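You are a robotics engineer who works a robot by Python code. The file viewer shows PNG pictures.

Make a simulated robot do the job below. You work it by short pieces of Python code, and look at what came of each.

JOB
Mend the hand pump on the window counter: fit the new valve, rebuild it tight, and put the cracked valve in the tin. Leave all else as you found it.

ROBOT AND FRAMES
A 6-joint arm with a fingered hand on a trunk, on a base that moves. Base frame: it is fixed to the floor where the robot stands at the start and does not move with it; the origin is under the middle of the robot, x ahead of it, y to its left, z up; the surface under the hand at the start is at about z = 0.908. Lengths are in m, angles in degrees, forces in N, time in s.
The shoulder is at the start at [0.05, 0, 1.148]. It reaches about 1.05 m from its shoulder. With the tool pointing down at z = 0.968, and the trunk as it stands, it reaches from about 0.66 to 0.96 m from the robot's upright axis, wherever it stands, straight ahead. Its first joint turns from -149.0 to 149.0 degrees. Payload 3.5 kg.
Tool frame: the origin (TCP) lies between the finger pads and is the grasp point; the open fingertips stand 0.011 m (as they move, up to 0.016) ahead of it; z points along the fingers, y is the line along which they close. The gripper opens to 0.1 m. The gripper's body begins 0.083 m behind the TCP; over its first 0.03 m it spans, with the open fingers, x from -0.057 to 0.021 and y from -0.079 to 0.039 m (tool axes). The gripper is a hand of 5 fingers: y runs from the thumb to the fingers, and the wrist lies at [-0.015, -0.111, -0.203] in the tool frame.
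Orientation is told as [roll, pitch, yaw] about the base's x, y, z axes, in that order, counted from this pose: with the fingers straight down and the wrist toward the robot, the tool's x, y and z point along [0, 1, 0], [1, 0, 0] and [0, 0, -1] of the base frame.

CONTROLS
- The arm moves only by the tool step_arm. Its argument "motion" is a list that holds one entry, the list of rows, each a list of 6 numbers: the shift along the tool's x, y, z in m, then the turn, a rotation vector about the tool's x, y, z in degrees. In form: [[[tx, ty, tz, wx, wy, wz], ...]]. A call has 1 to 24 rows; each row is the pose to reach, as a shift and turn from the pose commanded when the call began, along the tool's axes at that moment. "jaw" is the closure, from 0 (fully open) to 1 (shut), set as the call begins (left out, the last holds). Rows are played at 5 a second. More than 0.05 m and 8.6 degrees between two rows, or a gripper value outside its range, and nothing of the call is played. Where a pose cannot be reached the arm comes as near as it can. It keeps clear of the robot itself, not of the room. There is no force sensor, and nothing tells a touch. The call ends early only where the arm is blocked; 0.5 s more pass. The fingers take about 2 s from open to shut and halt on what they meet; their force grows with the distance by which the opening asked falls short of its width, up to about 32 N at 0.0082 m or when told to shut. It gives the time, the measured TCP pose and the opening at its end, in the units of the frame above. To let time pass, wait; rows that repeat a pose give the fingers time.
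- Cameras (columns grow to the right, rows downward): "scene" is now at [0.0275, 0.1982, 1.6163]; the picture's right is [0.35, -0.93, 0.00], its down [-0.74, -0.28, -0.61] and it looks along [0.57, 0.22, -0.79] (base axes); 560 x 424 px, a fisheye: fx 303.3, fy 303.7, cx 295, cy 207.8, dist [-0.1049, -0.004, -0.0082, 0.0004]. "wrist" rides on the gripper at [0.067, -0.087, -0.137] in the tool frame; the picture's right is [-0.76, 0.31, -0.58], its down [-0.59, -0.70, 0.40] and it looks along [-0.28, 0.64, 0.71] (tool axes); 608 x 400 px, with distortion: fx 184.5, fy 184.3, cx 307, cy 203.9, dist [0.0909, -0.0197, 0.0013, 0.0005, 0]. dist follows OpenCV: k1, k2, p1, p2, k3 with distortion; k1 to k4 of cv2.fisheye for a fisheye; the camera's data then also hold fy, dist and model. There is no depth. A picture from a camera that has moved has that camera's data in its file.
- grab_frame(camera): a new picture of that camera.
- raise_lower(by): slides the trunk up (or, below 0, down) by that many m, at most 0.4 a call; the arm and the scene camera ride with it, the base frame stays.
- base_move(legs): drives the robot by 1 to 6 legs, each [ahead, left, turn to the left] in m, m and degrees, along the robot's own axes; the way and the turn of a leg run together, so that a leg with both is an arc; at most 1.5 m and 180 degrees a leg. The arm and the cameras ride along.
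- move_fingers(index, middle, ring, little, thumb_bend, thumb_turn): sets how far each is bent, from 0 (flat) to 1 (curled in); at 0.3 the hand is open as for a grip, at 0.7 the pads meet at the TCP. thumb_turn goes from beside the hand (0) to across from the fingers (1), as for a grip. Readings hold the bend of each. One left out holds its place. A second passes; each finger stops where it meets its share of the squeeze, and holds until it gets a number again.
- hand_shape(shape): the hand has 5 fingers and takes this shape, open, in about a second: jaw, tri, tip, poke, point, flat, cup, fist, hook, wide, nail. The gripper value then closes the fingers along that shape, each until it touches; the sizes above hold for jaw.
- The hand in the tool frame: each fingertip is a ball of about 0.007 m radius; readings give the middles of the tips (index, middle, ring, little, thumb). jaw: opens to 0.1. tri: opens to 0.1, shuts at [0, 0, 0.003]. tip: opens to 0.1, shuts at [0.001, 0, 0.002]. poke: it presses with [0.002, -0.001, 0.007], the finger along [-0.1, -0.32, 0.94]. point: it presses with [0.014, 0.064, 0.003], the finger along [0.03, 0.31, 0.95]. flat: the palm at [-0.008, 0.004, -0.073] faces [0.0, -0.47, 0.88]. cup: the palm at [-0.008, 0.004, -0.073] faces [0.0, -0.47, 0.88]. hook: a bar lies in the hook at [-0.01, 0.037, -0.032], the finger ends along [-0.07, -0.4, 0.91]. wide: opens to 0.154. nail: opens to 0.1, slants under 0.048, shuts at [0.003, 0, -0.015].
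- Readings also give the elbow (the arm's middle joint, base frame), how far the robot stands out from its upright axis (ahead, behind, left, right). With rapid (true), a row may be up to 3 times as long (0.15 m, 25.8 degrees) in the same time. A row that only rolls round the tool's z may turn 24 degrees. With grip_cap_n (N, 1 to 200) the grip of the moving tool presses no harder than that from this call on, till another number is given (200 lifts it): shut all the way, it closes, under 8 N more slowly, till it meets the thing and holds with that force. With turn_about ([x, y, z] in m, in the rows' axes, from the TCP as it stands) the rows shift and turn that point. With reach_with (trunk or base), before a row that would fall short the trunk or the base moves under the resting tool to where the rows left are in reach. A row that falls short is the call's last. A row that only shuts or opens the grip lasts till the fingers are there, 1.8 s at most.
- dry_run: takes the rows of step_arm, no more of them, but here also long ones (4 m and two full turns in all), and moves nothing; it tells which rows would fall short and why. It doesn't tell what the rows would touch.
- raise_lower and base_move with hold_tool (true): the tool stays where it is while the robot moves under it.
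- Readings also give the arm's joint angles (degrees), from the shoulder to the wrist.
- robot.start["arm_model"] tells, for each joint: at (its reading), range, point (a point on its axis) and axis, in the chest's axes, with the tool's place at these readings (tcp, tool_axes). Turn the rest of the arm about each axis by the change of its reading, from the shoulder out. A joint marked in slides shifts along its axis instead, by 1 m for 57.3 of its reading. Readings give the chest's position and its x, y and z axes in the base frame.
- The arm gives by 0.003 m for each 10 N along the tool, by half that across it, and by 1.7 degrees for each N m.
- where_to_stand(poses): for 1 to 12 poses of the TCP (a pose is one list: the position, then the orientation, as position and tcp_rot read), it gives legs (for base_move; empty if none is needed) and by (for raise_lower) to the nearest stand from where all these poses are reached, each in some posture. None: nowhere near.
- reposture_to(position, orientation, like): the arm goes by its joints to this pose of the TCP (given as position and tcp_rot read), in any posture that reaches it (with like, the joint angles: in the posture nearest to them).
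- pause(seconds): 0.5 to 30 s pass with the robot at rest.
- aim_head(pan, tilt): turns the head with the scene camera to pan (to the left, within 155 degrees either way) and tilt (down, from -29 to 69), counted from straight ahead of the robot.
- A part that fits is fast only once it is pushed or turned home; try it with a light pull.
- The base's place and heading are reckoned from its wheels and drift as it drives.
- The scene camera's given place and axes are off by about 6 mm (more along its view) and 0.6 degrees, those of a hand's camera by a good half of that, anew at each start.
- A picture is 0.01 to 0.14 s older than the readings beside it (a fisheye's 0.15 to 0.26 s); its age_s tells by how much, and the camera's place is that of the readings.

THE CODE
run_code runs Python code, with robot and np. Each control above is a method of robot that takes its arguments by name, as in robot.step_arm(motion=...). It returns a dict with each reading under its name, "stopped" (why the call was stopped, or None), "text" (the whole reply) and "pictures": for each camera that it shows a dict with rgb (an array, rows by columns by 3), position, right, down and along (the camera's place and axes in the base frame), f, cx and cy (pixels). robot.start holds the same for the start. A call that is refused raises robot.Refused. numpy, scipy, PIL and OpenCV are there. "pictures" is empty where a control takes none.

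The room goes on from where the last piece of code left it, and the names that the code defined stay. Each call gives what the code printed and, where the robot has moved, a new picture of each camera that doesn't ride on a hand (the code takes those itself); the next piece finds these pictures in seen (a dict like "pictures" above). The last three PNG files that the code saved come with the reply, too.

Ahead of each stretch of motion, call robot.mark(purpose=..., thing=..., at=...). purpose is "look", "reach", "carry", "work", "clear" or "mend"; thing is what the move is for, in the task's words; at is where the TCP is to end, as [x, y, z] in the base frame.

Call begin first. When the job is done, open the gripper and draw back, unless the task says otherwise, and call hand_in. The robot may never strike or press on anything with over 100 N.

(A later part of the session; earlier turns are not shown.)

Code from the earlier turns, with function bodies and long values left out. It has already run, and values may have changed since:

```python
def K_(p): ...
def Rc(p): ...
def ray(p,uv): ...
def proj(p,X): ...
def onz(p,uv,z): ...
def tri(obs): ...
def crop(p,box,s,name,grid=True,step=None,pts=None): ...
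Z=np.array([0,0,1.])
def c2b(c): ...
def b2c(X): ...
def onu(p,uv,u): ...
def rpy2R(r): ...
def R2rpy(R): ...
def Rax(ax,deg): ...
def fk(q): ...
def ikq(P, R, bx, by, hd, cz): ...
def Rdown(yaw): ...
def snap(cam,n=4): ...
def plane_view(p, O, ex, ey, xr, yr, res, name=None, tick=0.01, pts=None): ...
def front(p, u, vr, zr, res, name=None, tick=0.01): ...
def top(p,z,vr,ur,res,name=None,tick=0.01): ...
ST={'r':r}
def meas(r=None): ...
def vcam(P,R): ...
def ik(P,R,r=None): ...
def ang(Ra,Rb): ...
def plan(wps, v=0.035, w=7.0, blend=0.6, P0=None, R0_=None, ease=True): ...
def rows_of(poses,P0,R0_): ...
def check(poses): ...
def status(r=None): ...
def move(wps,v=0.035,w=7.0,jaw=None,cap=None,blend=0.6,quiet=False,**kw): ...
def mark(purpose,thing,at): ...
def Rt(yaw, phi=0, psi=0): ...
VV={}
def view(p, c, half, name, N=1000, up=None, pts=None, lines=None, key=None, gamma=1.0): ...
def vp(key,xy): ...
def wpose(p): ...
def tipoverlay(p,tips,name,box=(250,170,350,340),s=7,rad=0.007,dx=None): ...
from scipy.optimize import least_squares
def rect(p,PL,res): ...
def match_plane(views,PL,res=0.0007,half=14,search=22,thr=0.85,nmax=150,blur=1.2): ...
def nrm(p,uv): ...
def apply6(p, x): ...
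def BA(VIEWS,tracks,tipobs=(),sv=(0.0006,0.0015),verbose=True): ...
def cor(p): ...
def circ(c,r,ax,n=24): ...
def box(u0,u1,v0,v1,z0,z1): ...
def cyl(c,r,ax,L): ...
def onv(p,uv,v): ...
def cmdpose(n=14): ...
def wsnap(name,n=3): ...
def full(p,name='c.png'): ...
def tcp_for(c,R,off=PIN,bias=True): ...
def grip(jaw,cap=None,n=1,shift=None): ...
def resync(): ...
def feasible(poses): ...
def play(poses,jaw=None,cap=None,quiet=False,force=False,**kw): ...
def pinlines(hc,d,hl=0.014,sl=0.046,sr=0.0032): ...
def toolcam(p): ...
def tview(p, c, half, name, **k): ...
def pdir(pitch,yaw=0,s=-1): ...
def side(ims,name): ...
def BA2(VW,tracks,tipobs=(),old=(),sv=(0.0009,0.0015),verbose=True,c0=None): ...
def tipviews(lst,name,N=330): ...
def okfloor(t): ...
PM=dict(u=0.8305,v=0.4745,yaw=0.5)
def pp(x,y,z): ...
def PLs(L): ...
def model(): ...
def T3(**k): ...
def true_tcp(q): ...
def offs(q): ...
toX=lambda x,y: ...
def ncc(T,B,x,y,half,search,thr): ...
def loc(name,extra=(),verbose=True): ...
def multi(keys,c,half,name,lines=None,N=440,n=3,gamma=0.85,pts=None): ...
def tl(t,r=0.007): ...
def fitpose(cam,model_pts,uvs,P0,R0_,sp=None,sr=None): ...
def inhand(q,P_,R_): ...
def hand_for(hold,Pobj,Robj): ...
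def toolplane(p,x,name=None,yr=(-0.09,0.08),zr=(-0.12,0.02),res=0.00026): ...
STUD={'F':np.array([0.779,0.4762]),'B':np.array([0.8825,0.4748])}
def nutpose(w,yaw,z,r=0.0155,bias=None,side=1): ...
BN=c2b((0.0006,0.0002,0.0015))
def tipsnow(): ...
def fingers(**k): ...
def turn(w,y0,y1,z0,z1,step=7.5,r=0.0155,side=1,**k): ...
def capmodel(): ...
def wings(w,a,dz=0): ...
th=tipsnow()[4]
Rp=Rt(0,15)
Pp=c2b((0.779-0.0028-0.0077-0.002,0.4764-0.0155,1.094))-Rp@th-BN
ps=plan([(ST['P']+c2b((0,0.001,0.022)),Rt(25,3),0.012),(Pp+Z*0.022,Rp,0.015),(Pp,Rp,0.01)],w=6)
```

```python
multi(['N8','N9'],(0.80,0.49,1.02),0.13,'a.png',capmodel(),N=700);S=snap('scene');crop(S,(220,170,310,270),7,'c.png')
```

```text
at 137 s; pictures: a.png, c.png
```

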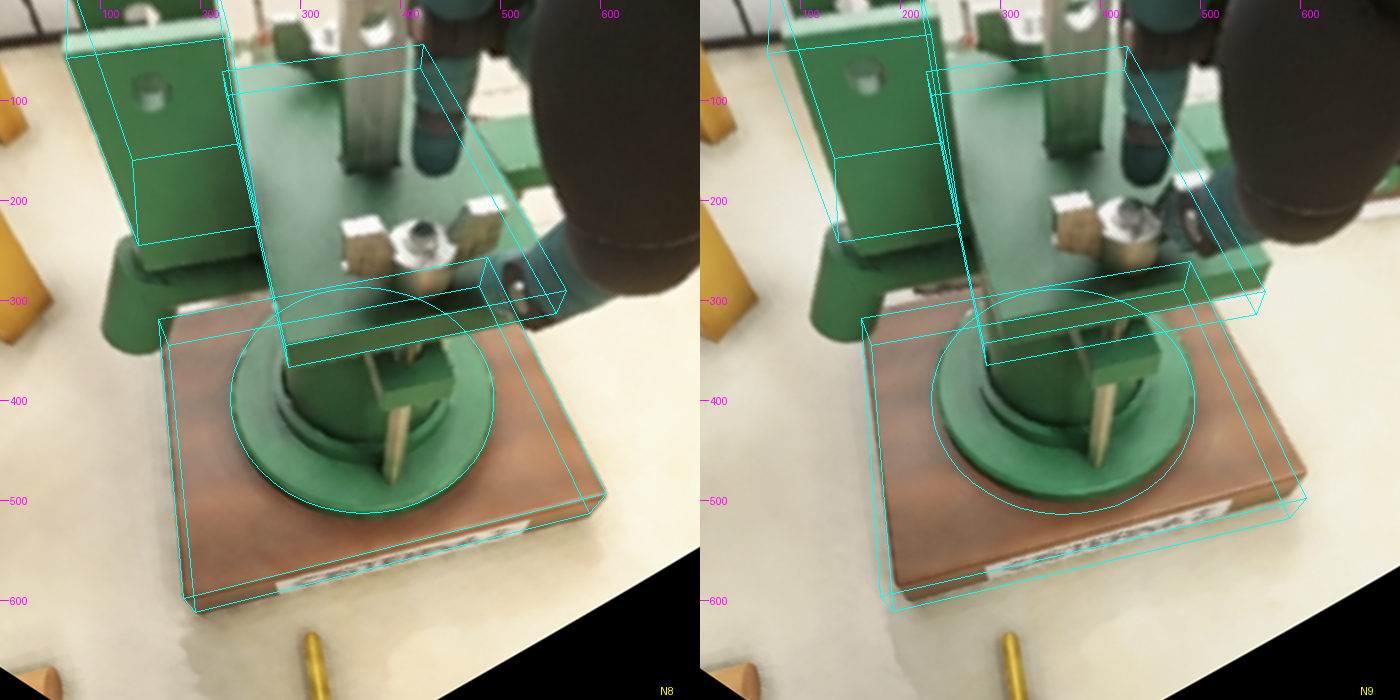

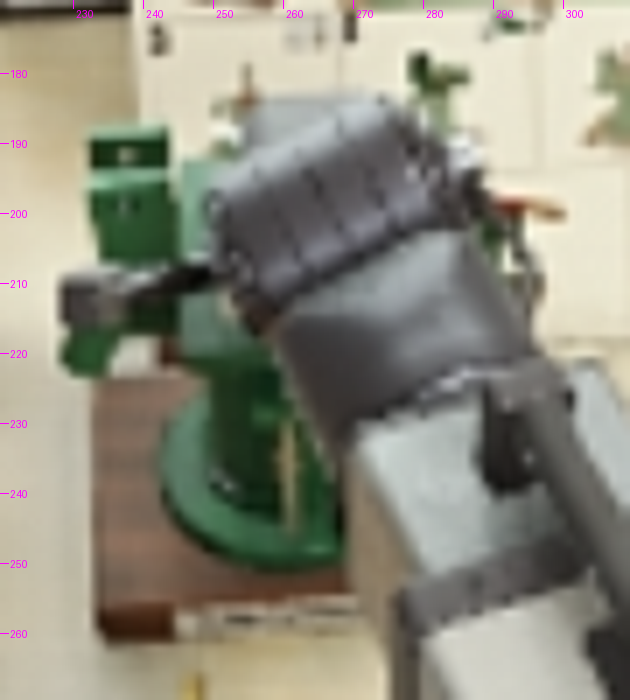

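```python
mark('mend','let the pump settle back',ST['P']+Z*0.045)
fingers(thumb_bend=0.66);fingers(thumb_bend=0.55)
Rh=Rt(10);Ph=c2b((0.779,0.4764,1.15))
move([(ST['P']+c2b((-0.002,0,0.02)),None,0.012),(Ph,Rh)],v=0.02,w=5)
r=robot.hand_shape(shape='tri');ST['r']=r
wsnap('N10');N10=loc('N10');multi(['N10'],(0.81,0.49,1.03),0.14,'a.png',capmodel(),N=1000)
top(N10,1.1015,(0.445,0.51),(0.755,0.805),0.0001,'b.png',0.005)
```

```text
t 137.9 gap 0.0109 tips [[0.0065, 0.0158, 0.0038], [-0.0096, -0.0179, -0.0451], [-0.0228, -0.0222, -0.0495], [-0.0318, -0.0198, -0.0557], [-0.0014, -0.0085, 0.0052]] bend [0.62, 1.0, 0.99, 1.0, 0.7, 1.0] None
t 138.8 gap 0.0285 tips [[0.0065, 0.0158, 0.0038], [-0.0092, -0.0192, -0.0452], [-0.0228, -0.0222, -0.0495], [-0.0318, -0.0198, -0.0557], [-0.0003, -0.0278, 0.0028]] bend [0.62, 1.0, 0.99, 1.0, 0.56, 1.0] None
t 141.4 tcp(c) [0.779  0.4761 1.1493] err mm [ 0.  -0.3 -0.7] rot err [ 0.2 -0.3  0.1] gap 0.0281 stop None q [-16.8, 104.8, 0.0, 5.4, -3.7, -67.8, 6.3] chestz 1.2044
N10 cam-cmd mm [0.7 0.4 0.6] deg [ 0.15 -0.28  0.18]
N10 n 116 med px 0.11 true-cmd mm [ 1.3 -0.3  0.5] deg [ 0.15 -0.33  0.19]
at 142 s; pictures: scene, a.png, b.png
```

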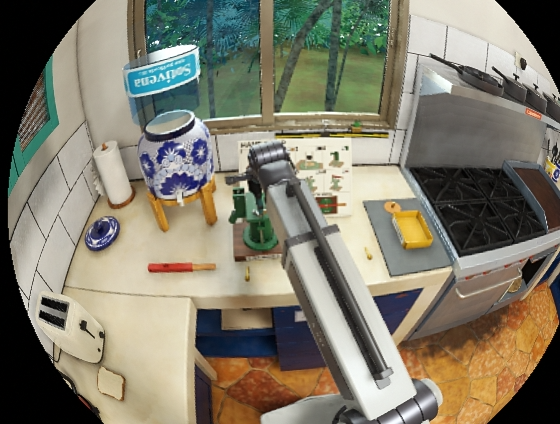

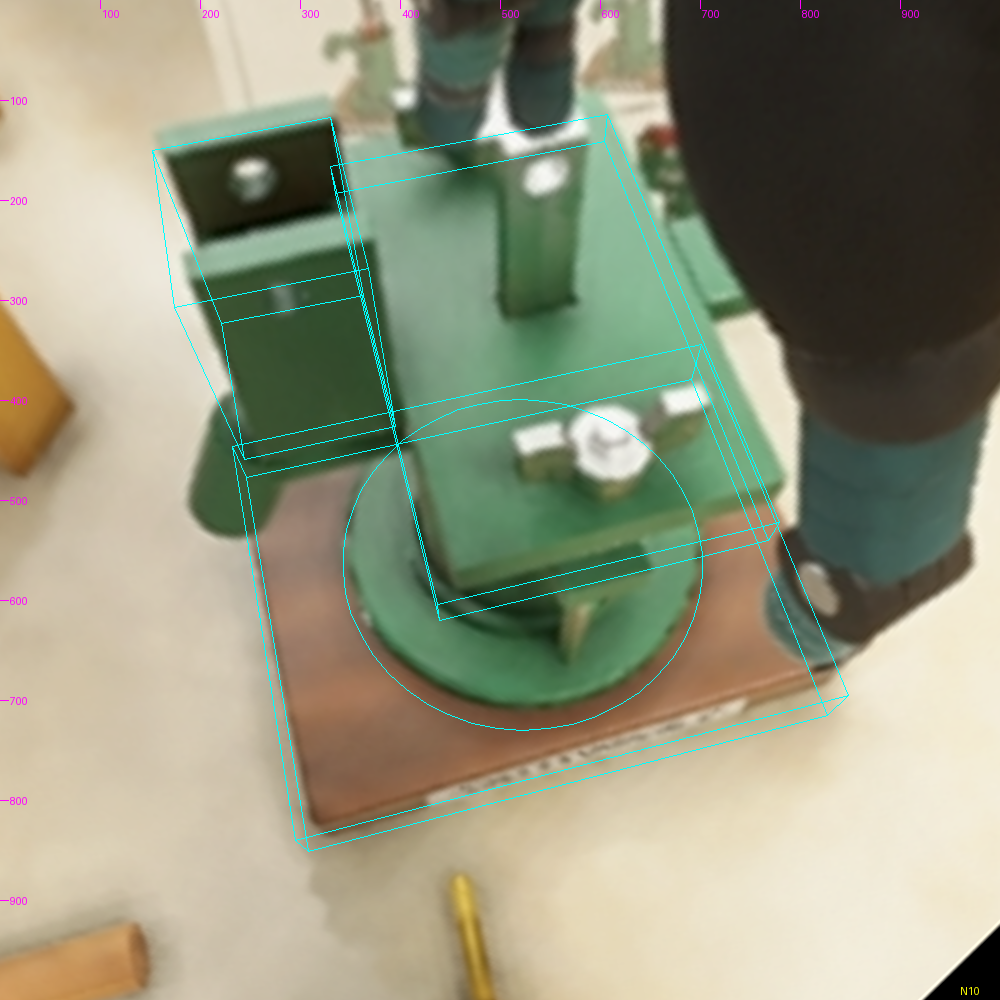

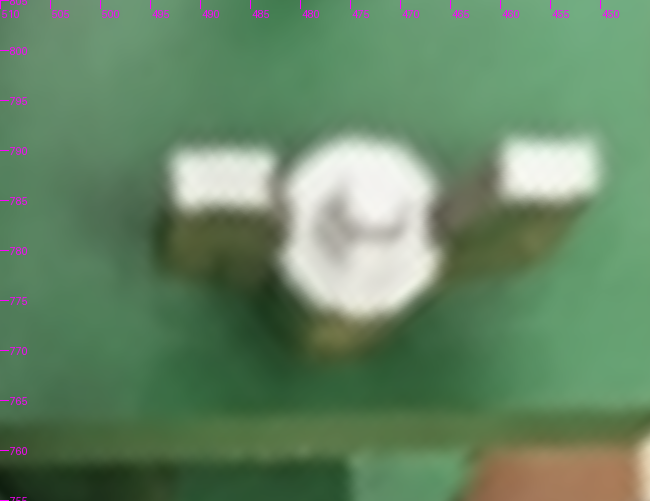

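```python
PP=dict(capFL=(-0.0655,0.0395,1.078),capFR=(-0.0655,-0.0395,1.078),capBL=(0.0655,0.0395,1.078),capBR=(0.0655,-0.0395,1.078),fFL=(-0.0195,0.075,1.1355),fFR=(-0.0195,0.039,1.1355),fBL=(0.0205,0.075,1.1355),fBR=(0.0205,0.039,1.1355),
        bFL=(-0.078,0.099,0.9295),bFR=(-0.078,-0.099,0.9295),bBL=(0.078,0.099,0.9295),bBR=(0.078,-0.099,0.9295))
def fitpump(key,picks,update=True):
    p=VV[key][0];uv=np.array([vp(key,xy)[1] for xy in picks.values()]);save=dict(PM)
    def f(x):
        PM.update(u=x[0],v=x[1],yaw=x[2]);return (proj(p,np.array([c2b(pp(*PP[k])) for k in picks]))-uv).ravel()
    s=least_squares(f,[PM['u'],PM['v'],PM['yaw']],x_scale=[.001,.001,.5]);f(s.x);print({k:round(float(v),4) for k,v in PM.items()},np.round(s.fun,1).tolist())
    if not update: PM.update(save)
    STUD['F']=pp(-0.0517,0,0)[:2];STUD['B']=pp(0.0517,0,0)[:2];print(STUD)
fitpump('N10',dict(capFL=(457,572),capFR=(783,470),fFL=(190,278),fFR=(375,238),fBL=(156,132),fBR=(330,97),bFL=(313,821)))
multi(['N10'],(0.81,0.49,1.03),0.14,'a.png',capmodel()+wings('F',PM['yaw']),N=1000)
```

```text
{'u': 0.84, 'v': 0.4735, 'yaw': 2.3615} [0.5, -0.7, -0.3, 0.5, -0.6, 0.2, 0.6, 0.2, 0.0, -0.2, 0.5, -0.5, -0.5, 0.4]
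{'F': array([0.7884, 0.4713]), 'B': array([0.8917, 0.4756])}
at 142 s; pictures: a.png
```

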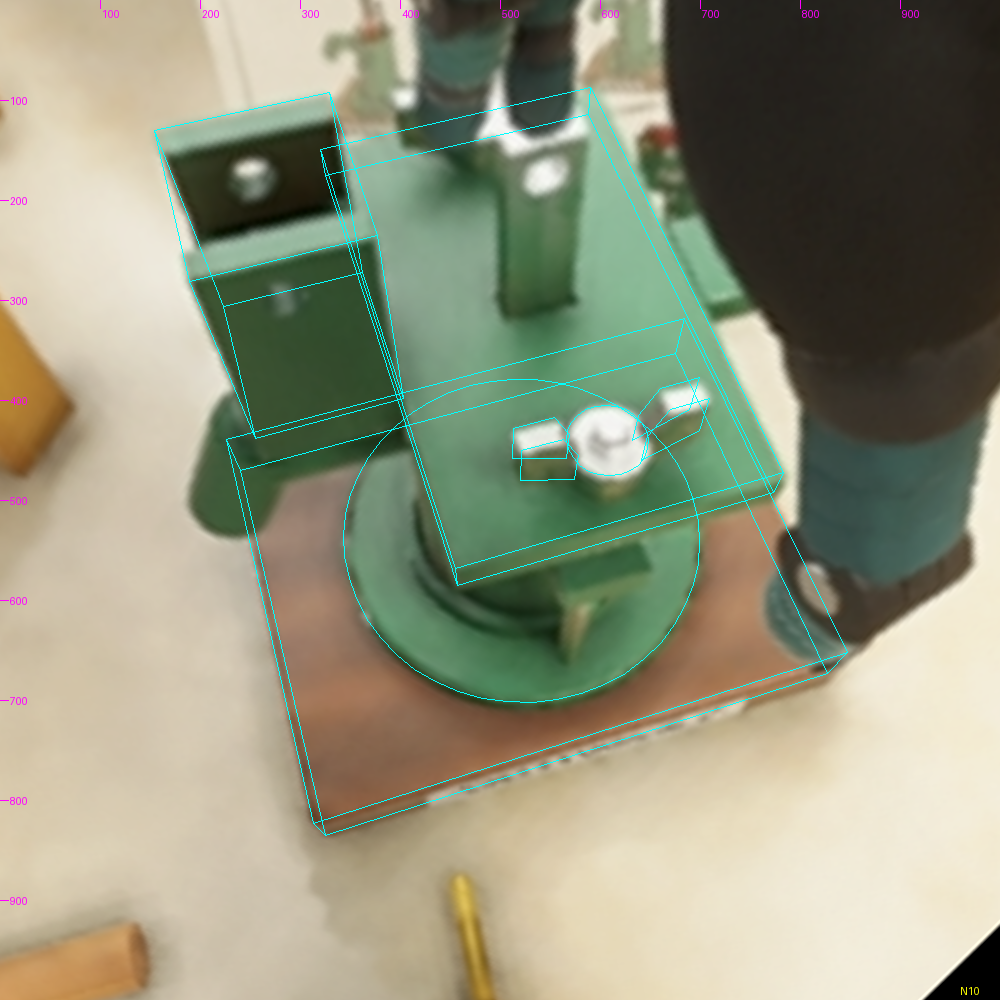

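```python
STUD['F']=np.array([0.788,0.4715])
BN=c2b((0.0008,0.0,0.0010))
def hubpose(w,yaw,z,off=(0.004,-0.0005,0.0035),bias=None):
    R=Rt(yaw);return c2b((*STUD[w],z))-R@np.array(off)-(BN if bias is None else bias),R
def arc(fn,y0,y1,z0,z1,step=7.5):
    n=int(np.ceil(abs(y1-y0)/step));t=np.linspace(0,1,n+3);e=np.interp(t,[0,1/(n+2),1-1/(n+2),1],[0,.4/(n+.8),1-.4/(n+.8),1])[1:]
    return [fn(y0+(y1-y0)*a,z0+(z1-z0)*a) for a in e]
Pg,Rg=hubpose('F',44,1.0925)
mark('reach','front wing nut',Pg)
move([(Pg+Z*0.05,Rg),(Pg+Z*0.012,Rg,0.015),(Pg,Rg,0.008)],w=6,jaw=0.67,cap=200);print(ST['r']['fingertips'])
wsnap('N11');N11=loc('N11')
grip(1.0)
wsnap('N12');N12=loc('N12');print(tipsnow())
multi(['N11','N12'],(0.788,0.475,1.095),0.045,'a.png',wings('F',PM['yaw']),N=700,gamma=0.7)
```

```text
t 145.0 tcp(c) [0.7914 0.4687 1.0935] err mm [ 1.  -0.3 -1.5] rot err [ 0.1 -0.5 -0. ] gap 0.0327 stop None q [-9.8, 98.8, 0.0, 6.6, 21.8, -68.3, -37.7] chestz 1.2044
[[0.0084, 0.0243, 0.0042], [-0.0077, 0.0244, 0.004], [-0.0236, -0.0172, -0.0409], [-0.0341, -0.0157, -0.0488], [0.0007, -0.0242, 0.003]]
N11 cam-cmd mm [ 1.4 -0.1 -0.5] deg [-0.03 -0.45  0.08]
N11 n 72 med px 0.13 true-cmd mm [ 1.5 -0.3 -0.1] deg [ 0.01 -0.52  0.09]
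t 146.3 tcp(c) [0.7916 0.4685 1.0936] err mm [ 1.3 -0.5 -1.4] rot err [-0.  -0.4 -0.1] gap 0.0118 stop None q [-9.8, 98.8, 0.0, 6.6, 21.8, -68.3, -37.6] chestz 1.2044
tips [[0.0093, 0.0146, 0.0042], [-0.0075, 0.007, 0.0039], [-0.0236, -0.0172, -0.0409], [-0.034, -0.0164, -0.048], [0.0004, -0.018, 0.0027]] bend [0.62, 0.7, 0.94, 0.96, 0.63, 1.0]
N12 cam-cmd mm [ 1.6 -0.3 -0.5] deg [-0.03 -0.43  0.02]
N12 n 86 med px 0.18 true-cmd mm [ 1.5 -0.3 -0.2] deg [-0.04 -0.52  0.04]
[[ 0.009   0.0146  0.004 ]
 [-0.0078  0.0067  0.004 ]
 [-0.0243 -0.0173 -0.041 ]
 [-0.0341 -0.0165 -0.048 ]
 [ 0.0003 -0.0182  0.003 ]]
at 146 s; pictures: scene, a.png
```

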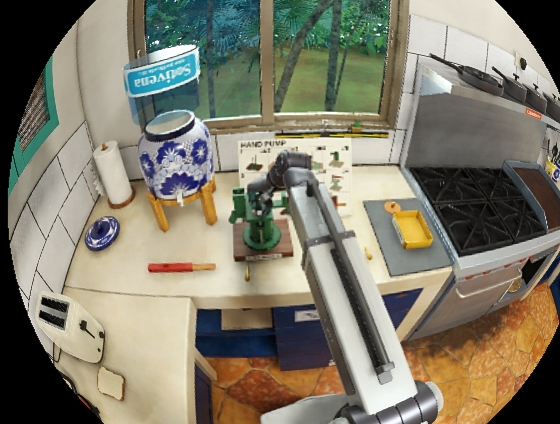

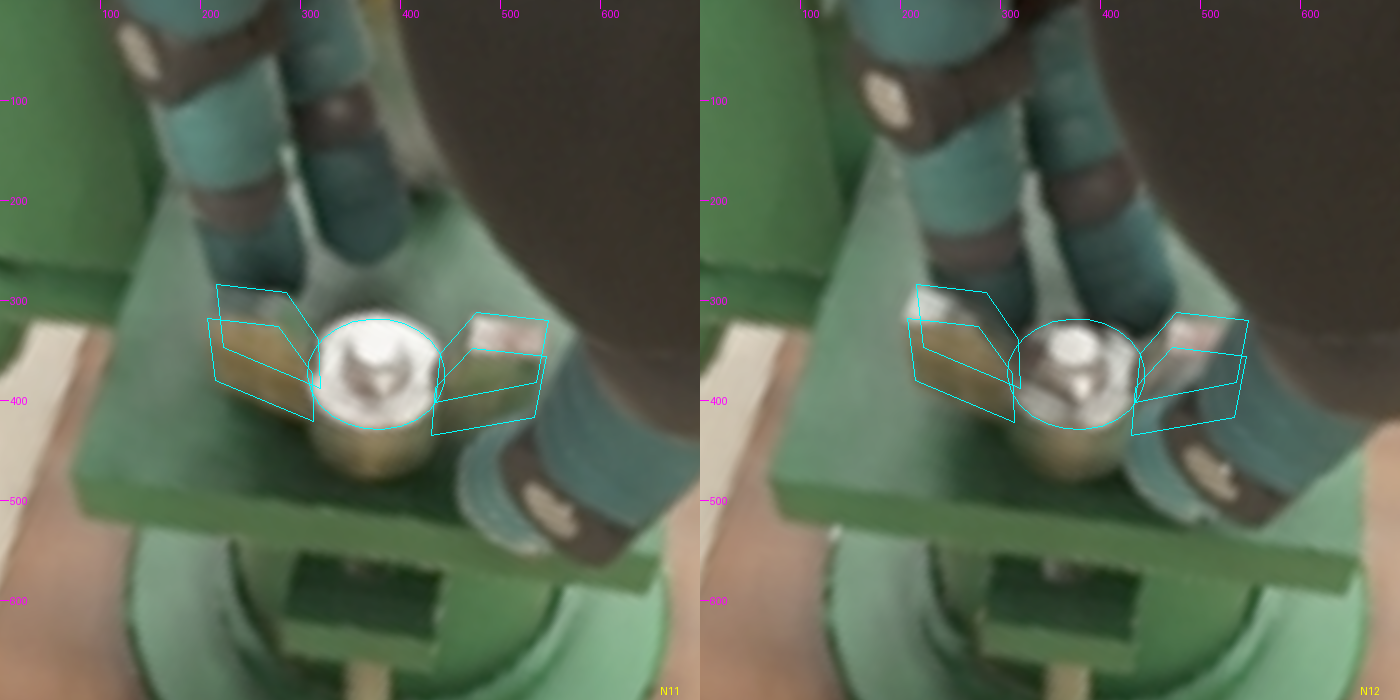

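```python
mark('work','unscrew the front wing nut',hubpose('F',115,1.093)[0])
fF=lambda y,z: hubpose('F',y,z)
play(arc(fF,44,69,1.0925,1.0927,step=5));print(ST['r']['fingertips'],ST['r']['bend'])
wsnap('N13');N13=loc('N13');print(tipsnow())
side([view(N13,(0.788,0.475,1.095),0.045,None,N=700,gamma=0.7,lines=wings('F',PM['yaw'])),view(N13,(0.82,0.49,1.03),0.14,None,N=700,lines=capmodel())],'a.png')
```

```text
t 148.2 tcp(c) [0.792  0.4684 1.0943] err mm [ 0.9 -2.1 -0.9] rot err [-0.1  0.  -0.3] gap 0.0057 stop None q [-7.3, 98.3, 0.0, 9.0, 32.5, -80.7, -62.5] chestz 1.205
[[0.0096, 0.0132, 0.004], [-0.0104, -0.0037, -0.0013], [-0.0221, -0.0199, -0.0549], [-0.032, -0.0164, -0.062], [0.0038, -0.0105, 0.0015]] [0.65, 0.75, 1.0, 1.0, 0.65, 1.0]
N13 cam-cmd mm [ 1.8 -0.8  0.1] deg [-0.05 -0.09 -0.1 ]
N13 n 58 med px 0.25 true-cmd mm [ 1.  -2.3 -0.1] deg [-0.09 -0.08 -0.14]
[[ 0.0091  0.0139  0.0042]
 [-0.0101 -0.004  -0.0008]
 [-0.0221 -0.0202 -0.0548]
 [-0.032  -0.0176 -0.0618]
 [ 0.0046 -0.0099  0.0012]]
at 148 s; pictures: scene, a.png
```

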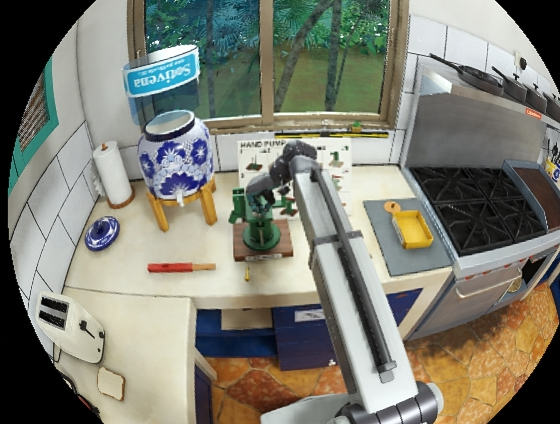

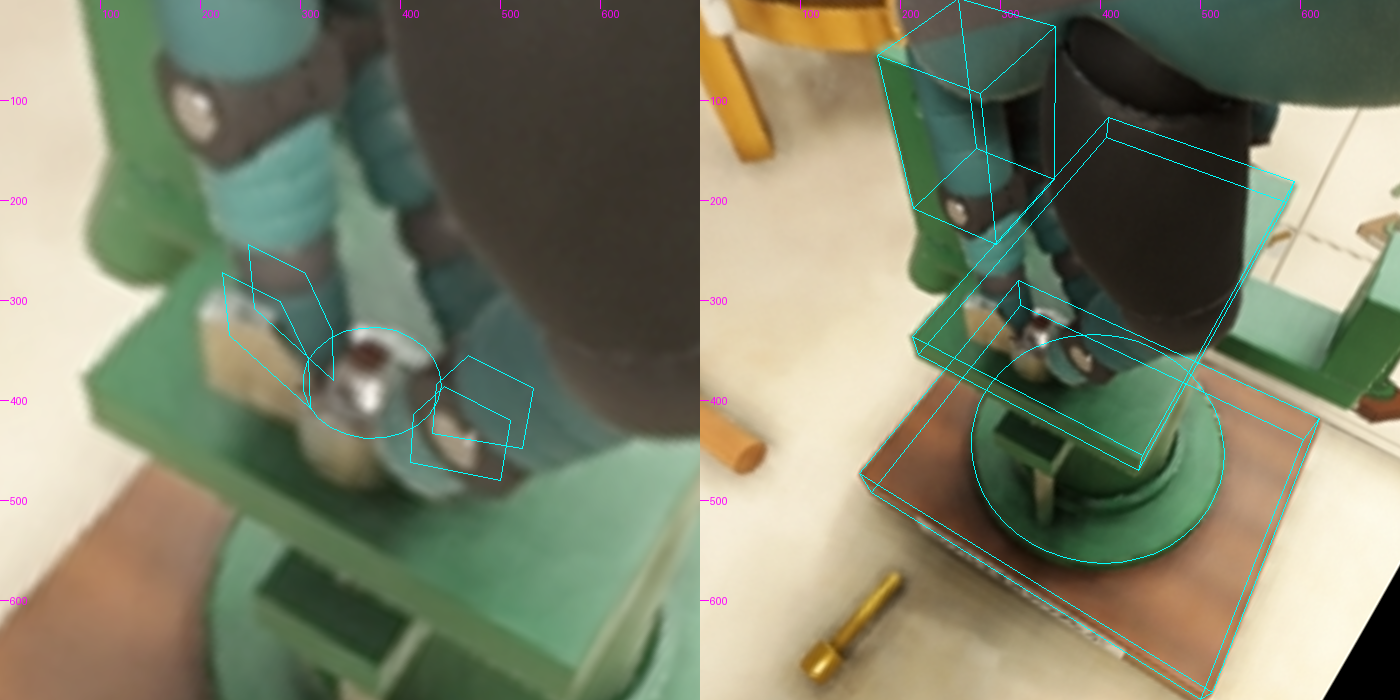

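```python
a=top(N13,1.1017,(0.44,0.505),(0.755,0.82),0.0001,None,0.005)
play(arc(fF,69,117,1.0927,1.0932,step=7));print(ST['r']['fingertips'],ST['r']['bend'])
wsnap('N14');N14=loc('N14');print(tipsnow())
side([a,top(N14,1.102,(0.44,0.505),(0.755,0.82),0.0001,None,0.005)],'b.png')
side([view(N14,(0.788,0.475,1.095),0.045,None,N=700,gamma=0.7),view(N14,(0.82,0.49,1.03),0.14,None,N=700,lines=capmodel())],'a.png')
```

```text
PROBLEM clock: 149.3
position: [0.6153, 0.6857, 1.0948]
tcp_rot: [-0.1, 0.2, 97.5]
finger_gap: 0.0057
shape: tri
bend: [0.66, 0.74, 1.0, 1.0, 0.65, 1.0]
fingertips: [[0.0093, 0.0122, 0.003], [-0.0083, -0.0004, 0.0], [-0.0221, -0.0199, -0.0549], [-0.032, -0.0164, -0.062], [0.0017, -0.0103, 0.0007]]
joint angles: [-7.0, 98.1, 0.0, 10.3, 35.2, -87.0, -72.3]
elbow: [0.5563, 0.5368, 1.2862]
out of reach, approached as far as the arm can: row 3 (row 3: the arm would meet the robot's body; short by 0.001 m and 4.0 degrees)
joints allow a turn about the tool's z of: [170.0, 0.0]
trunk travel left (down, up): [-0.701, 0.009]
robot x, y, heading: [-0.0023, 0.3035, 16.7]
stands out: [0.766, 0.319, 0.31, 0.31]
chest position: [-0.0012, 0.3023, 1.205]
chest axes: [[0.9585, 0.2852, 0.0], [-0.2852, 0.9585, -0.0007], [-0.0002, 0.0007, 1.0]]
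head pan, tilt: [-5.9, 42.0]
t 149.3 tcp(c) [0.7922 0.4703 1.0948] err mm [ 1.7 -3.4 -0.9] rot err [ -0.2  -0.1 -36.9] gap 0.0057 stop None q [-7.0, 98.1, 0.0, 10.3, 35.2, -87.0, -72.3] chestz 1.205
resync [0.7913 0.4709 1.0959] [-0.017  -0.0967 97.3899] 0.00063
Traceback (most recent call last):
  File "code84", line 3, in <module>
    play(arc(fF,69,117,1.0927,1.0932,step=7));print(ST['r']['fingertips'],ST['r']['bend'])
    ~~~~^^^^^^^^^^^^^^^^^^^^^^^^^^^^^^^^^^^^^
  File "code33", line 17, in play
    print('PROBLEM',r['text']);status();resync();raise RuntimeError('move did not finish')
                                                 ^^^^^^^^^^^^^^^^^^^^^^^^^^^^^^^^^^^^^^^^^
RuntimeError: move did not finish
at 149 s; pictures: scene
```

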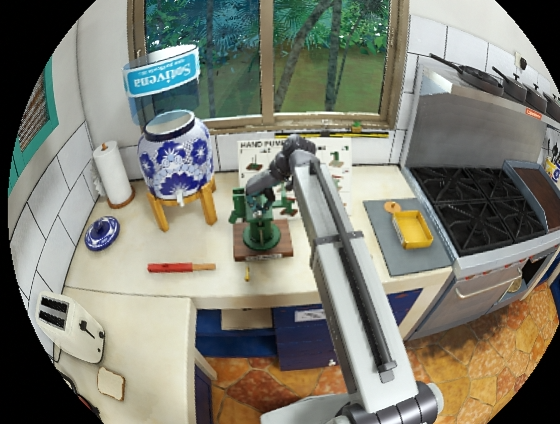

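```python
wsnap('N14');N14=loc('N14');print(tipsnow())
side([a,top(N14,1.102,(0.44,0.505),(0.755,0.82),0.0001,None,0.005)],'b.png')
side([view(N14,(0.788,0.475,1.095),0.045,None,N=700,gamma=0.7),view(N14,(0.82,0.49,1.03),0.14,None,N=700,lines=capmodel())],'a.png')
def reach(P,R):
    o=robot.dry_run(motion=[rows_of([(P,R)],ST['P'],ST['R'])]);return 'ok' if 'every row is in reach' in o else o['text'].split('\n')[0][18:110]
for w_ in 'FB':
    for y in (-100,-95,-90,-85,-80,70,75,80,85,90,100,110,120):
        P,R=hubpose(w_,y,1.094);print(w_,y,np.round(ik(P,R)[[3,5,6]],1),reach(P,R))
```

```text
N14 cam-cmd mm [ 1.4 -0.7 -0.6] deg [-0.14 -0.21  0.19]
N14 n 61 med px 0.25 true-cmd mm [ 0.6 -0.9 -0.5] deg [-0.24 -0.22  0.28]
[[ 0.0097  0.0123  0.0029]
 [-0.0087 -0.0011 -0.0001]
 [-0.0214 -0.0198 -0.0552]
 [-0.0318 -0.0171 -0.0621]
 [ 0.0015 -0.0099  0.0009]]
F -100 [  13.6 -116.2  114.2] ok
F -95 [  13.1 -113.7  109.9] ok
F -90 [  12.6 -111.   105.7] ok
F -85 [  12.1 -108.3  101.5] ok
F -80 [  11.5 -105.5   97.4] ok
F 70 [  9.1 -81.5 -63.5] ok
F 75 [  9.7 -84.3 -67.9] ok
F 80 [ 10.2 -87.1 -72.2] ok
F 85 [ 10.8 -89.9 -76.3] row 1 (row 1: the arm would meet the robot's body; short by 0.001 m and 5.0 degrees; no clea
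F 90 [ 11.3 -92.8 -80.3] row 1 (row 1: the arm would meet the robot's body; short by 0.001 m and 10.0 degrees; no cle
F 100 [ 12.4 -98.4 -88.2] row 1 (row 1: the arm would meet the robot's body; short by 0.002 m and 20.0 degrees; no cle
F 110 [  13.5 -104.   -96. ] row 1 (row 1: the arm would meet the robot's body; short by 0.003 m and 31.0 degrees; no cle
F 120 [  14.4 -109.3 -103.8] row 1 (row 1: the arm would meet the robot's body; short by 0.003 m and 40.0 degrees; no cle
B -100 [  19.2 -113.9  112.3] ok
B -95 [  18.6 -111.3  108. ] ok
B -90 [  18.1 -108.6  103.8] ok
B -85 [  17.6 -105.8   99.7] ok
B -80 [  17.  -102.9   95.6] ok
B 70 [ 15.  -80.9 -64.7] ok
B 75 [ 15.5 -83.7 -69. ] ok
B 80 [ 16.1 -86.5 -73.2] ok
B 85 [ 16.6 -89.3 -77.4] row 1 (row 1: the arm would meet the robot's body; short by 0.102 m and 5.0 degrees; no clea
B 90 [ 17.2 -92.2 -81.4] row 1 (row 1: the arm would meet the robot's body; short by 0.104 m and 10.0 degrees; no cle
B 100 [ 18.3 -97.9 -89.3] row 1 (row 1: the arm would meet the robot's body; short by 0.104 m and 20.0 degrees; no cle
B 110 [  19.3 -103.5  -97. ] row 1 (row 1: the arm would meet the robot's body; short by 0.103 m and 31.0 degrees; no cle
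B 120 [  20.3 -109.  -104.9] row 1 (row 1: the arm would meet the robot's body; short by 0.103 m and 40.0 degrees; no cle
at 149 s; pictures: scene, b.png, a.png
```

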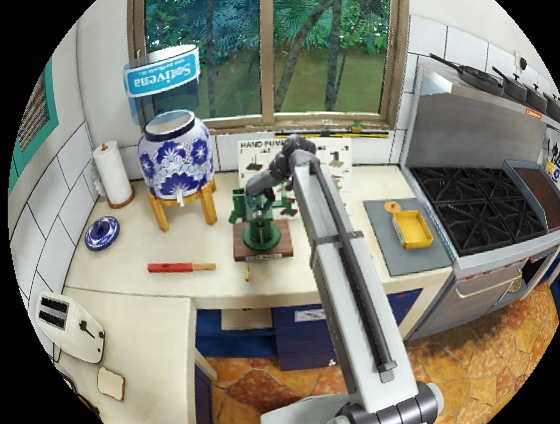

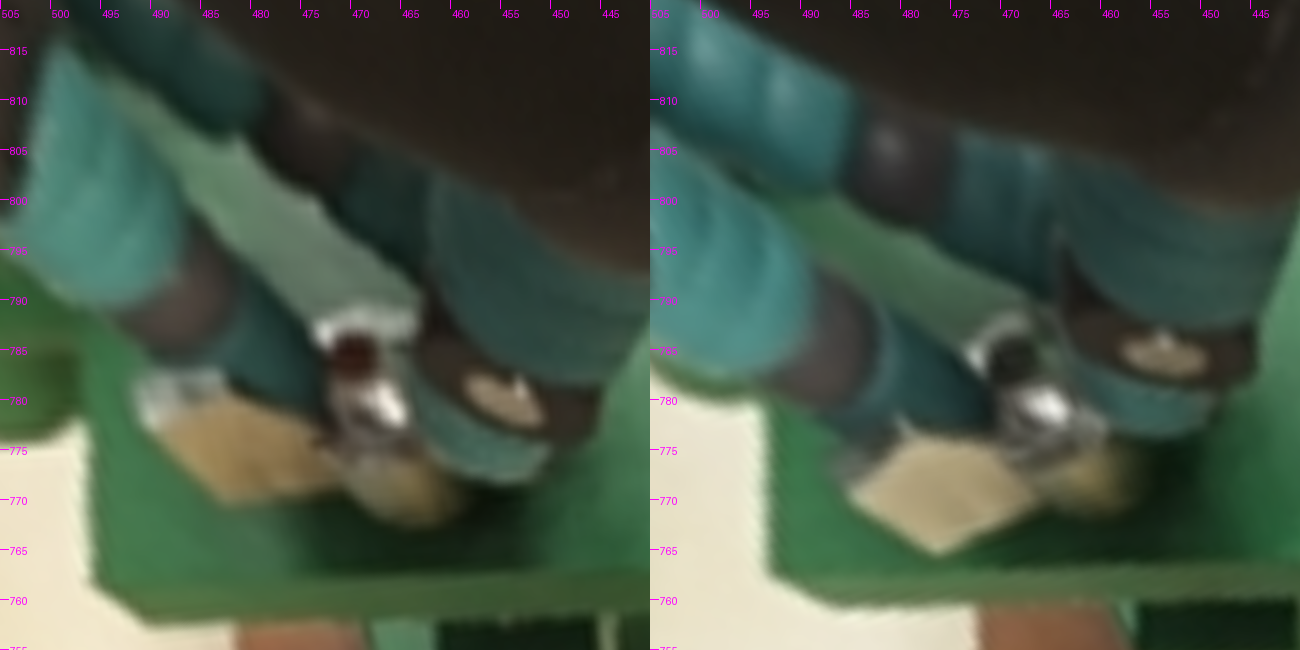

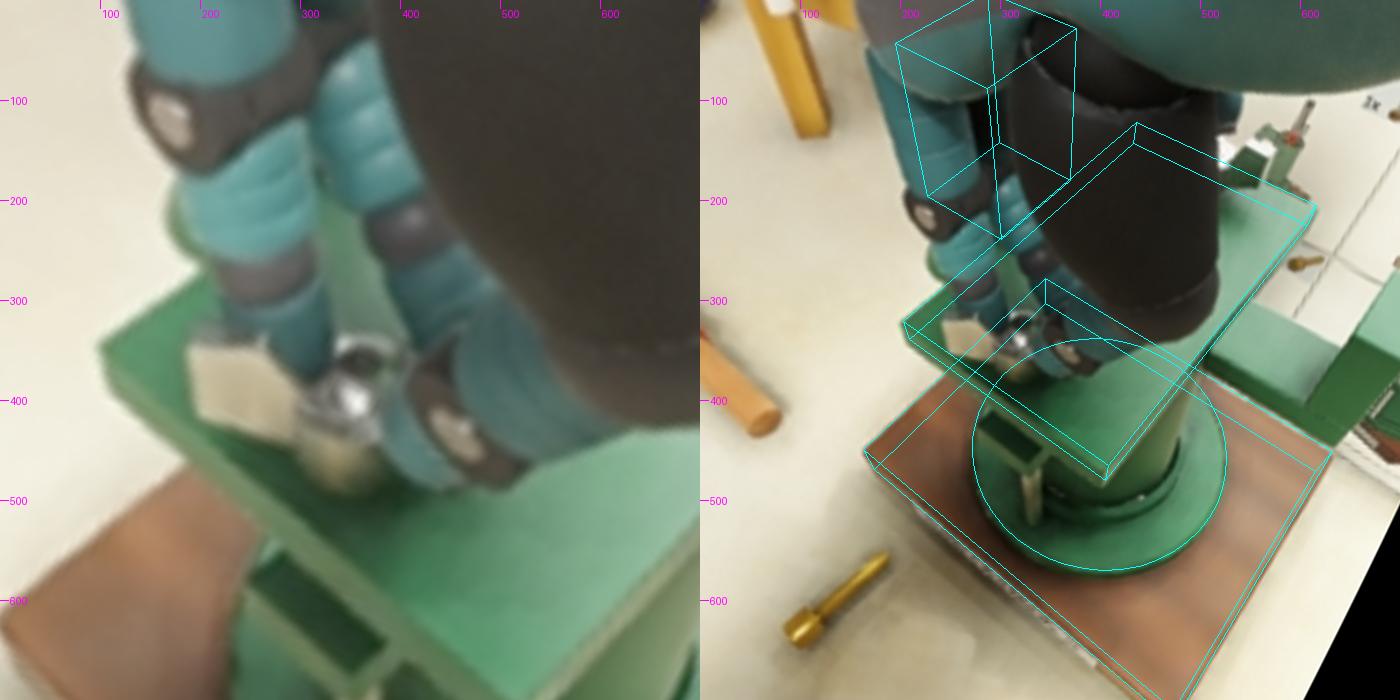

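```python
HUB=np.array([0.0003,0.0012,0.0035])
def regrip_path(P1,y0,y1,lift=0.028,wait=2,fast=20):
    P0=ST['P'].copy();s=np.sign(y1-y0);top_=P1+Z*lift;out=[(P0,Rt(y0))]*wait
    out+=[(P0+(top_-P0)*0.3,Rt(y0)),(P0+(top_-P0)*0.75,Rt(y0+s*2)),(top_,Rt(y0+s*10))]
    a,b_=y0+s*10,y1-s*10;n=int(np.ceil(abs(b_-a)/fast))
    out+=[(top_,Rt(a+(b_-a)*k/n)) for k in range(1,n+1)]
    out+=[(P1+Z*lift*0.9,Rt(y1-s*2)),(P1+Z*lift*0.6,Rt(y1)),(P1+Z*lift*0.25,Rt(y1)),(P1,Rt(y1))]
    return out
Pg,Rg=hubpose('F',-94,1.0895,HUB,c2b((0.0002,-0.0008,0.001)))
mark('reach','front wing nut, fresh grip',Pg)
ps=regrip_path(Pg,80,-94);print(check(ps))
play(ps,jaw=0.66,force=True);print(ST['r']['fingertips'])
wsnap('N15');N15=loc('N15')
side([view(N15,(0.788,0.475,1.095),0.04,None,N=700,gamma=0.8,lines=wings('F',46)),top(N15,1.102,(0.44,0.505),(0.755,0.82),0.0001,None,0.005)],'a.png')
```

```text
rows 17; pan -26..-7 lift 97..102 slide 5.4..13.4 r4 -37..35 pitch -114..-65 r6 -72..109
PROBLEM clock: 150.5
position: [0.6134, 0.6859, 1.0943]
tcp_rot: [-0.1, 0.0, 97.5]
finger_gap: 0.0298
shape: tri
bend: [0.55, 0.59, 0.99, 1.0, 0.56, 1.0]
fingertips: [[0.0104, 0.0255, 0.0038], [-0.0078, 0.0216, 0.0031], [-0.0238, -0.0192, -0.0497], [-0.033, -0.0181, -0.0574], [0.001, -0.0232, 0.0023]]
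joint angles: [-7.0, 98.1, 0.0, 10.2, 35.3, -86.9, -72.3]
elbow: [0.5525, 0.5366, 1.2814]
out of reach, approached as far as the arm can: row 3 (row 3: the arm would meet the robot's body; short by 0.007 m and 0.0 degrees)
joints allow a turn about the tool's z of: [170.0, 0.0]
trunk travel left (down, up): [-0.701, 0.009]
robot x, y, heading: [-0.0024, 0.3034, 16.7]
stands out: [0.764, 0.319, 0.31, 0.31]
chest position: [-0.0019, 0.3023, 1.205]
chest axes: [[0.9584, 0.2853, 0.0005], [-0.2853, 0.9584, -0.0009], [-0.0008, 0.0007, 1.0]]
head pan, tilt: [-5.9, 42.0]
t 150.5 tcp(c) [0.7904 0.4711 1.0943] err mm [ 2.9 -2.4  2.3] rot err [ -0.2   0.  174.1] gap 0.0298 stop None q [-7.0, 98.1, 0.0, 10.2, 35.3, -86.9, -72.3] chestz 1.205
resync [0.7909 0.4706 1.0964] [-0.0257  0.1843 97.4277] 0.00058
Traceback (most recent call last):
  File "code86", line 13, in <module>
    play(ps,jaw=0.66,force=True);print(ST['r']['fingertips'])
    ~~~~^^^^^^^^^^^^^^^^^^^^^^^^
  File "code33", line 17, in play
    print('PROBLEM',r['text']);status();resync();raise RuntimeError('move did not finish')
                                                 ^^^^^^^^^^^^^^^^^^^^^^^^^^^^^^^^^^^^^^^^^
RuntimeError: move did not finish
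at 151 s; pictures: scene
```

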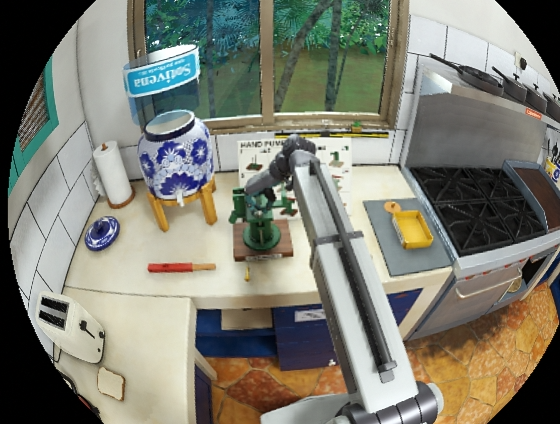

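```python
def play(poses,jaw=None,cap=None,quiet=False,tol=0.012,**kw):
    for i in range(0,len(poses),20):
        ch=poses[i:i+20]
        if i: ch=poses[3:i:6][-4:]+ch
        o=robot.dry_run(motion=[rows_of(ch,ST['P'],ST['R'])])
        if 'every row is in reach' not in o: raise RuntimeError('dry run (from row %d): '%i+o['text'][:300]+' | '+check(poses))
    i=0
    while i<len(poses):
        ch=poses[i:i+24];a=dict(motion=[rows_of(ch,ST['P'],ST['R'])],**kw)
        if i==0:
            if jaw is not None:a['jaw']=float(jaw)
            if cap is not None:a['grip_cap_n']=cap
        r=robot.step_arm(**a);ST['r']=r;ST['P'],ST['R']=ch[-1];i+=24
        if r['stopped'] or 'short' in r['text'] or np.linalg.norm(meas()[0]-ST['P'])>tol:
            print('PROBLEM',r['text']);status();resync();raise RuntimeError('move did not finish')
    if not quiet: status()
    return r
def regrip_path(P1,y0,y1,lift=0.028,wait=2,fast=20):
    P0=ST['P'].copy();s=np.sign(y1-y0);top_=P1+Z*lift;out=[(P0,ST['R'])]*wait
    out+=[(P0+(top_-P0)*0.3,Rt(y0+s*3)),(P0+(top_-P0)*0.75,Rt(y0+s*7)),(top_,Rt(y0+s*15))]
    a,b_=y0+s*15,y1-s*13;n=int(np.ceil(abs(b_-a)/fast))
    out+=[(top_,Rt(a+(b_-a)*k/n)) for k in range(1,n+1)]
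    out+=[(P1+Z*lift*0.9,Rt(y1-s*5)),(P1+Z*lift*0.6,Rt(y1-s*1.5)),(P1+Z*lift*0.25,Rt(y1)),(P1,Rt(y1))]
    return out
ps=regrip_path(Pg,80,-94,wait=0);print(check(ps))
play(ps);print(ST['r']['fingertips'])
wsnap('N15');N15=loc('N15')
side([view(N15,(0.788,0.475,1.095),0.04,None,N=700,gamma=0.8,lines=wings('F',46)),top(N15,1.102,(0.44,0.505),(0.755,0.82),0.0001,None,0.005)],'a.png')
```

```text
rows 15; pan -26..-7 lift 97..102 slide 5.4..13.3 r4 -37..35 pitch -113..-65 r6 -69..109
t 153.9 tcp(c) [0.7876 0.476  1.0936] err mm [-0.   2.4  1.6] rot err [0. 0. 0.] gap 0.034 stop None q [-25.6, 97.3, 0.0, 13.4, -34.8, -113.0, 109.3] chestz 1.206
[[0.0088, 0.0239, 0.0038], [-0.0084, 0.0239, 0.0042], [-0.0228, -0.0171, -0.0422], [-0.0328, -0.016, -0.0496], [-0.0003, -0.0249, 0.0027]]
N15 cam-cmd mm [1.4 0.6 0.6] deg [-0.08  0.05  0.22]
N15 n 205 med px 0.15 true-cmd mm [ 0.9 -0.3  2.2] deg [-0.1   0.16  0.17]
at 154 s; pictures: scene, a.png
```

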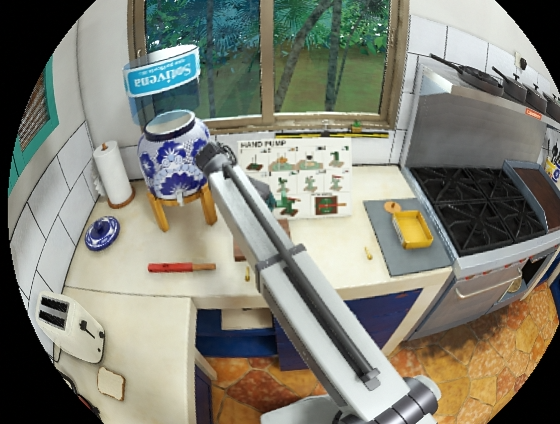

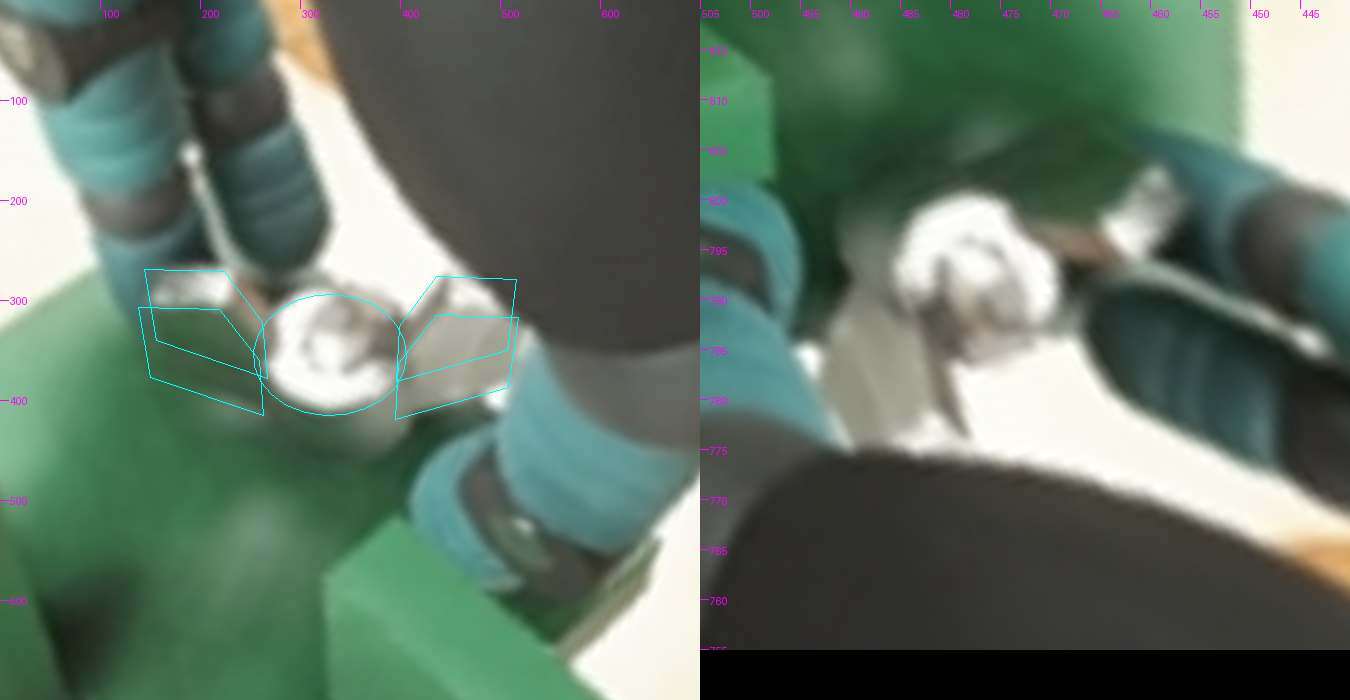

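```python
mark('work','unscrew the front wing nut',hubpose('F',75,1.091,HUB)[0])
grip(1.0,12,n=1)
wsnap('N16');N16=loc('N16');print(tipsnow())
a=view(N16,(0.788,0.475,1.095),0.04,None,N=460,gamma=0.8,lines=wings('F',46))
BN=c2b((0.0008,-0.0003,0.001))
fF=lambda y,z: hubpose('F',y,z,HUB)
play(arc(fF,-94,-10,1.0895,1.0905,step=7.5));print(ST['r']['fingertips'],ST['r']['bend'])
wsnap('N17');N17=loc('N17')
side([a,view(N17,(0.788,0.475,1.095),0.04,None,N=460,gamma=0.8,lines=wings('F',160)),view(N17,(0.82,0.49,1.03),0.14,None,N=460,lines=capmodel())],'a.png')
```

```text
t 155.6 tcp(c) [0.7883 0.4747 1.0924] err mm [0.7 1.2 0.4] rot err [0. 0. 0.] gap 0.0165 stop None q [-25.7, 97.2, 0.0, 13.4, -34.8, -113.0, 109.4] chestz 1.206
tips [[0.0084, 0.0189, 0.0038], [-0.009, 0.0143, 0.0031], [-0.0228, -0.0167, -0.0428], [-0.0334, -0.016, -0.0508], [0.0007, -0.0115, 0.0021]] bend [0.6, 0.65, 0.95, 0.97, 0.64, 1.0]
N16 cam-cmd mm [0.5 0.2 1.4] deg [-0.01  0.15  0.18]
N16 n 203 med px 0.17 true-cmd mm [ 0.7 -0.2  1.8] deg [-0.08  0.2   0.17]
[[ 0.0089  0.0189  0.004 ]
 [-0.0093  0.0136  0.003 ]
 [-0.0225 -0.0173 -0.043 ]
 [-0.0332 -0.0158 -0.051 ]
 [ 0.0008 -0.0118  0.002 ]]
t 158.8 tcp(c) [0.7852 0.4713 1.093 ] err mm [-0.8 -0.4 -0. ] rot err [-0.  -0.1  0.1] gap 0.0148 stop None q [-20.2, 99.0, 0.0, 5.3, -18.7, -66.6, 31.7] chestz 1.206
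[[0.008, 0.0155, 0.0039], [-0.0099, 0.0108, 0.0034], [-0.0237, -0.0193, -0.0552], [-0.0325, -0.0175, -0.0615], [0.0007, -0.0115, 0.0021]] [0.66, 0.68, 1.0, 1.0, 0.66, 1.0]
N17 cam-cmd mm [ 0.1 -1.6  0.6] deg [-0.12 -0.33  0.18]
N17 n 172 med px 0.11 true-cmd mm [-0.5 -0.9  0.5] deg [-0.11 -0.28  0.16]
at 159 s; pictures: scene, a.png
```

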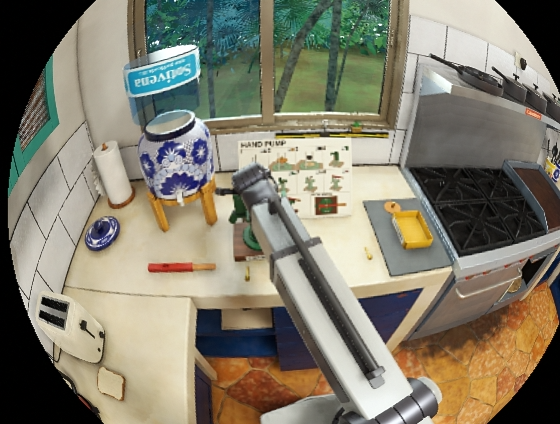

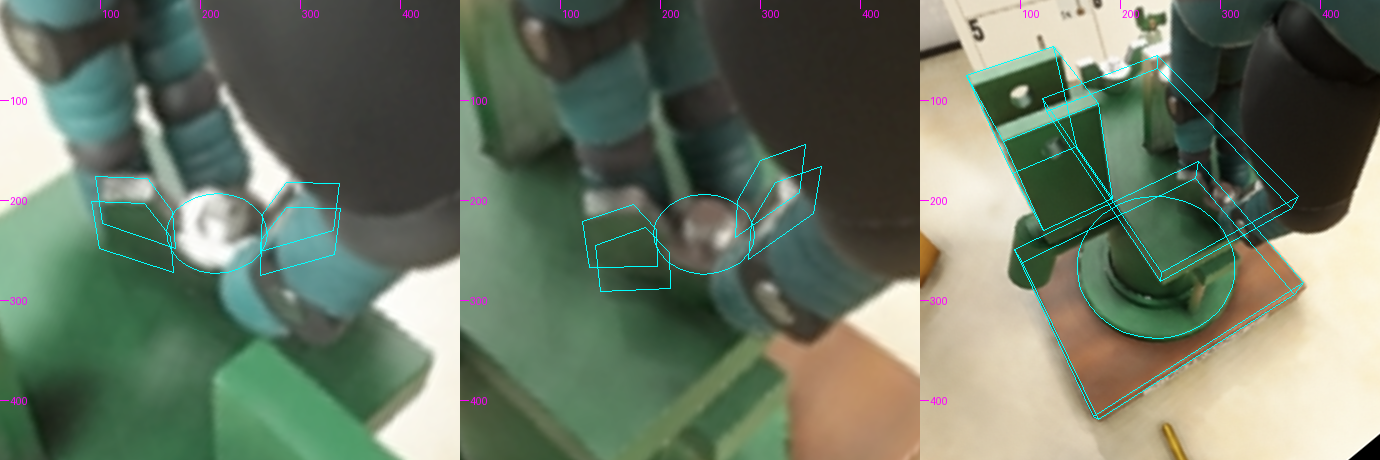

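```python
play(arc(fF,-10,76,1.0905,1.0915,step=7.5));print(ST['r']['fingertips'],ST['r']['bend'])
wsnap('N18');N18=loc('N18')
side([view(N18,(0.788,0.4715,1.092),0.03,None,N=700,gamma=0.8,lines=wings('F',226),key='N18'),view(N14,(0.788,0.4715,1.092),0.03,None,N=700,gamma=0.8,lines=wings('F',46),key='N14')],'a.png')
S=snap('scene');crop(S,(235,190,285,235),14,'b.png')
```

```text
t 161.9 tcp(c) [0.7883 0.4687 1.0933] err mm [ 1.1 -1.9 -0.7] rot err [ 0.1 -0.5 -0.3] gap 0.0145 stop None q [-7.0, 98.0, 0.0, 9.4, 34.6, -84.1, -68.9] chestz 1.2048
[[0.008, 0.0155, 0.0039], [-0.0091, 0.0122, 0.0034], [-0.0228, -0.0199, -0.0555], [-0.0318, -0.0171, -0.0631], [-0.0004, -0.0102, 0.0024]] [0.65, 0.67, 1.0, 1.0, 0.66, 1.0]
N18 cam-cmd mm [ 0.9 -0.5  0.1] deg [ 0.1  -0.44 -0.2 ]
N18 n 59 med px 0.22 true-cmd mm [ 1.2 -1.2 -0.3] deg [ 0.07 -0.45 -0.2 ]
at 162 s; pictures: scene, a.png, b.png
```

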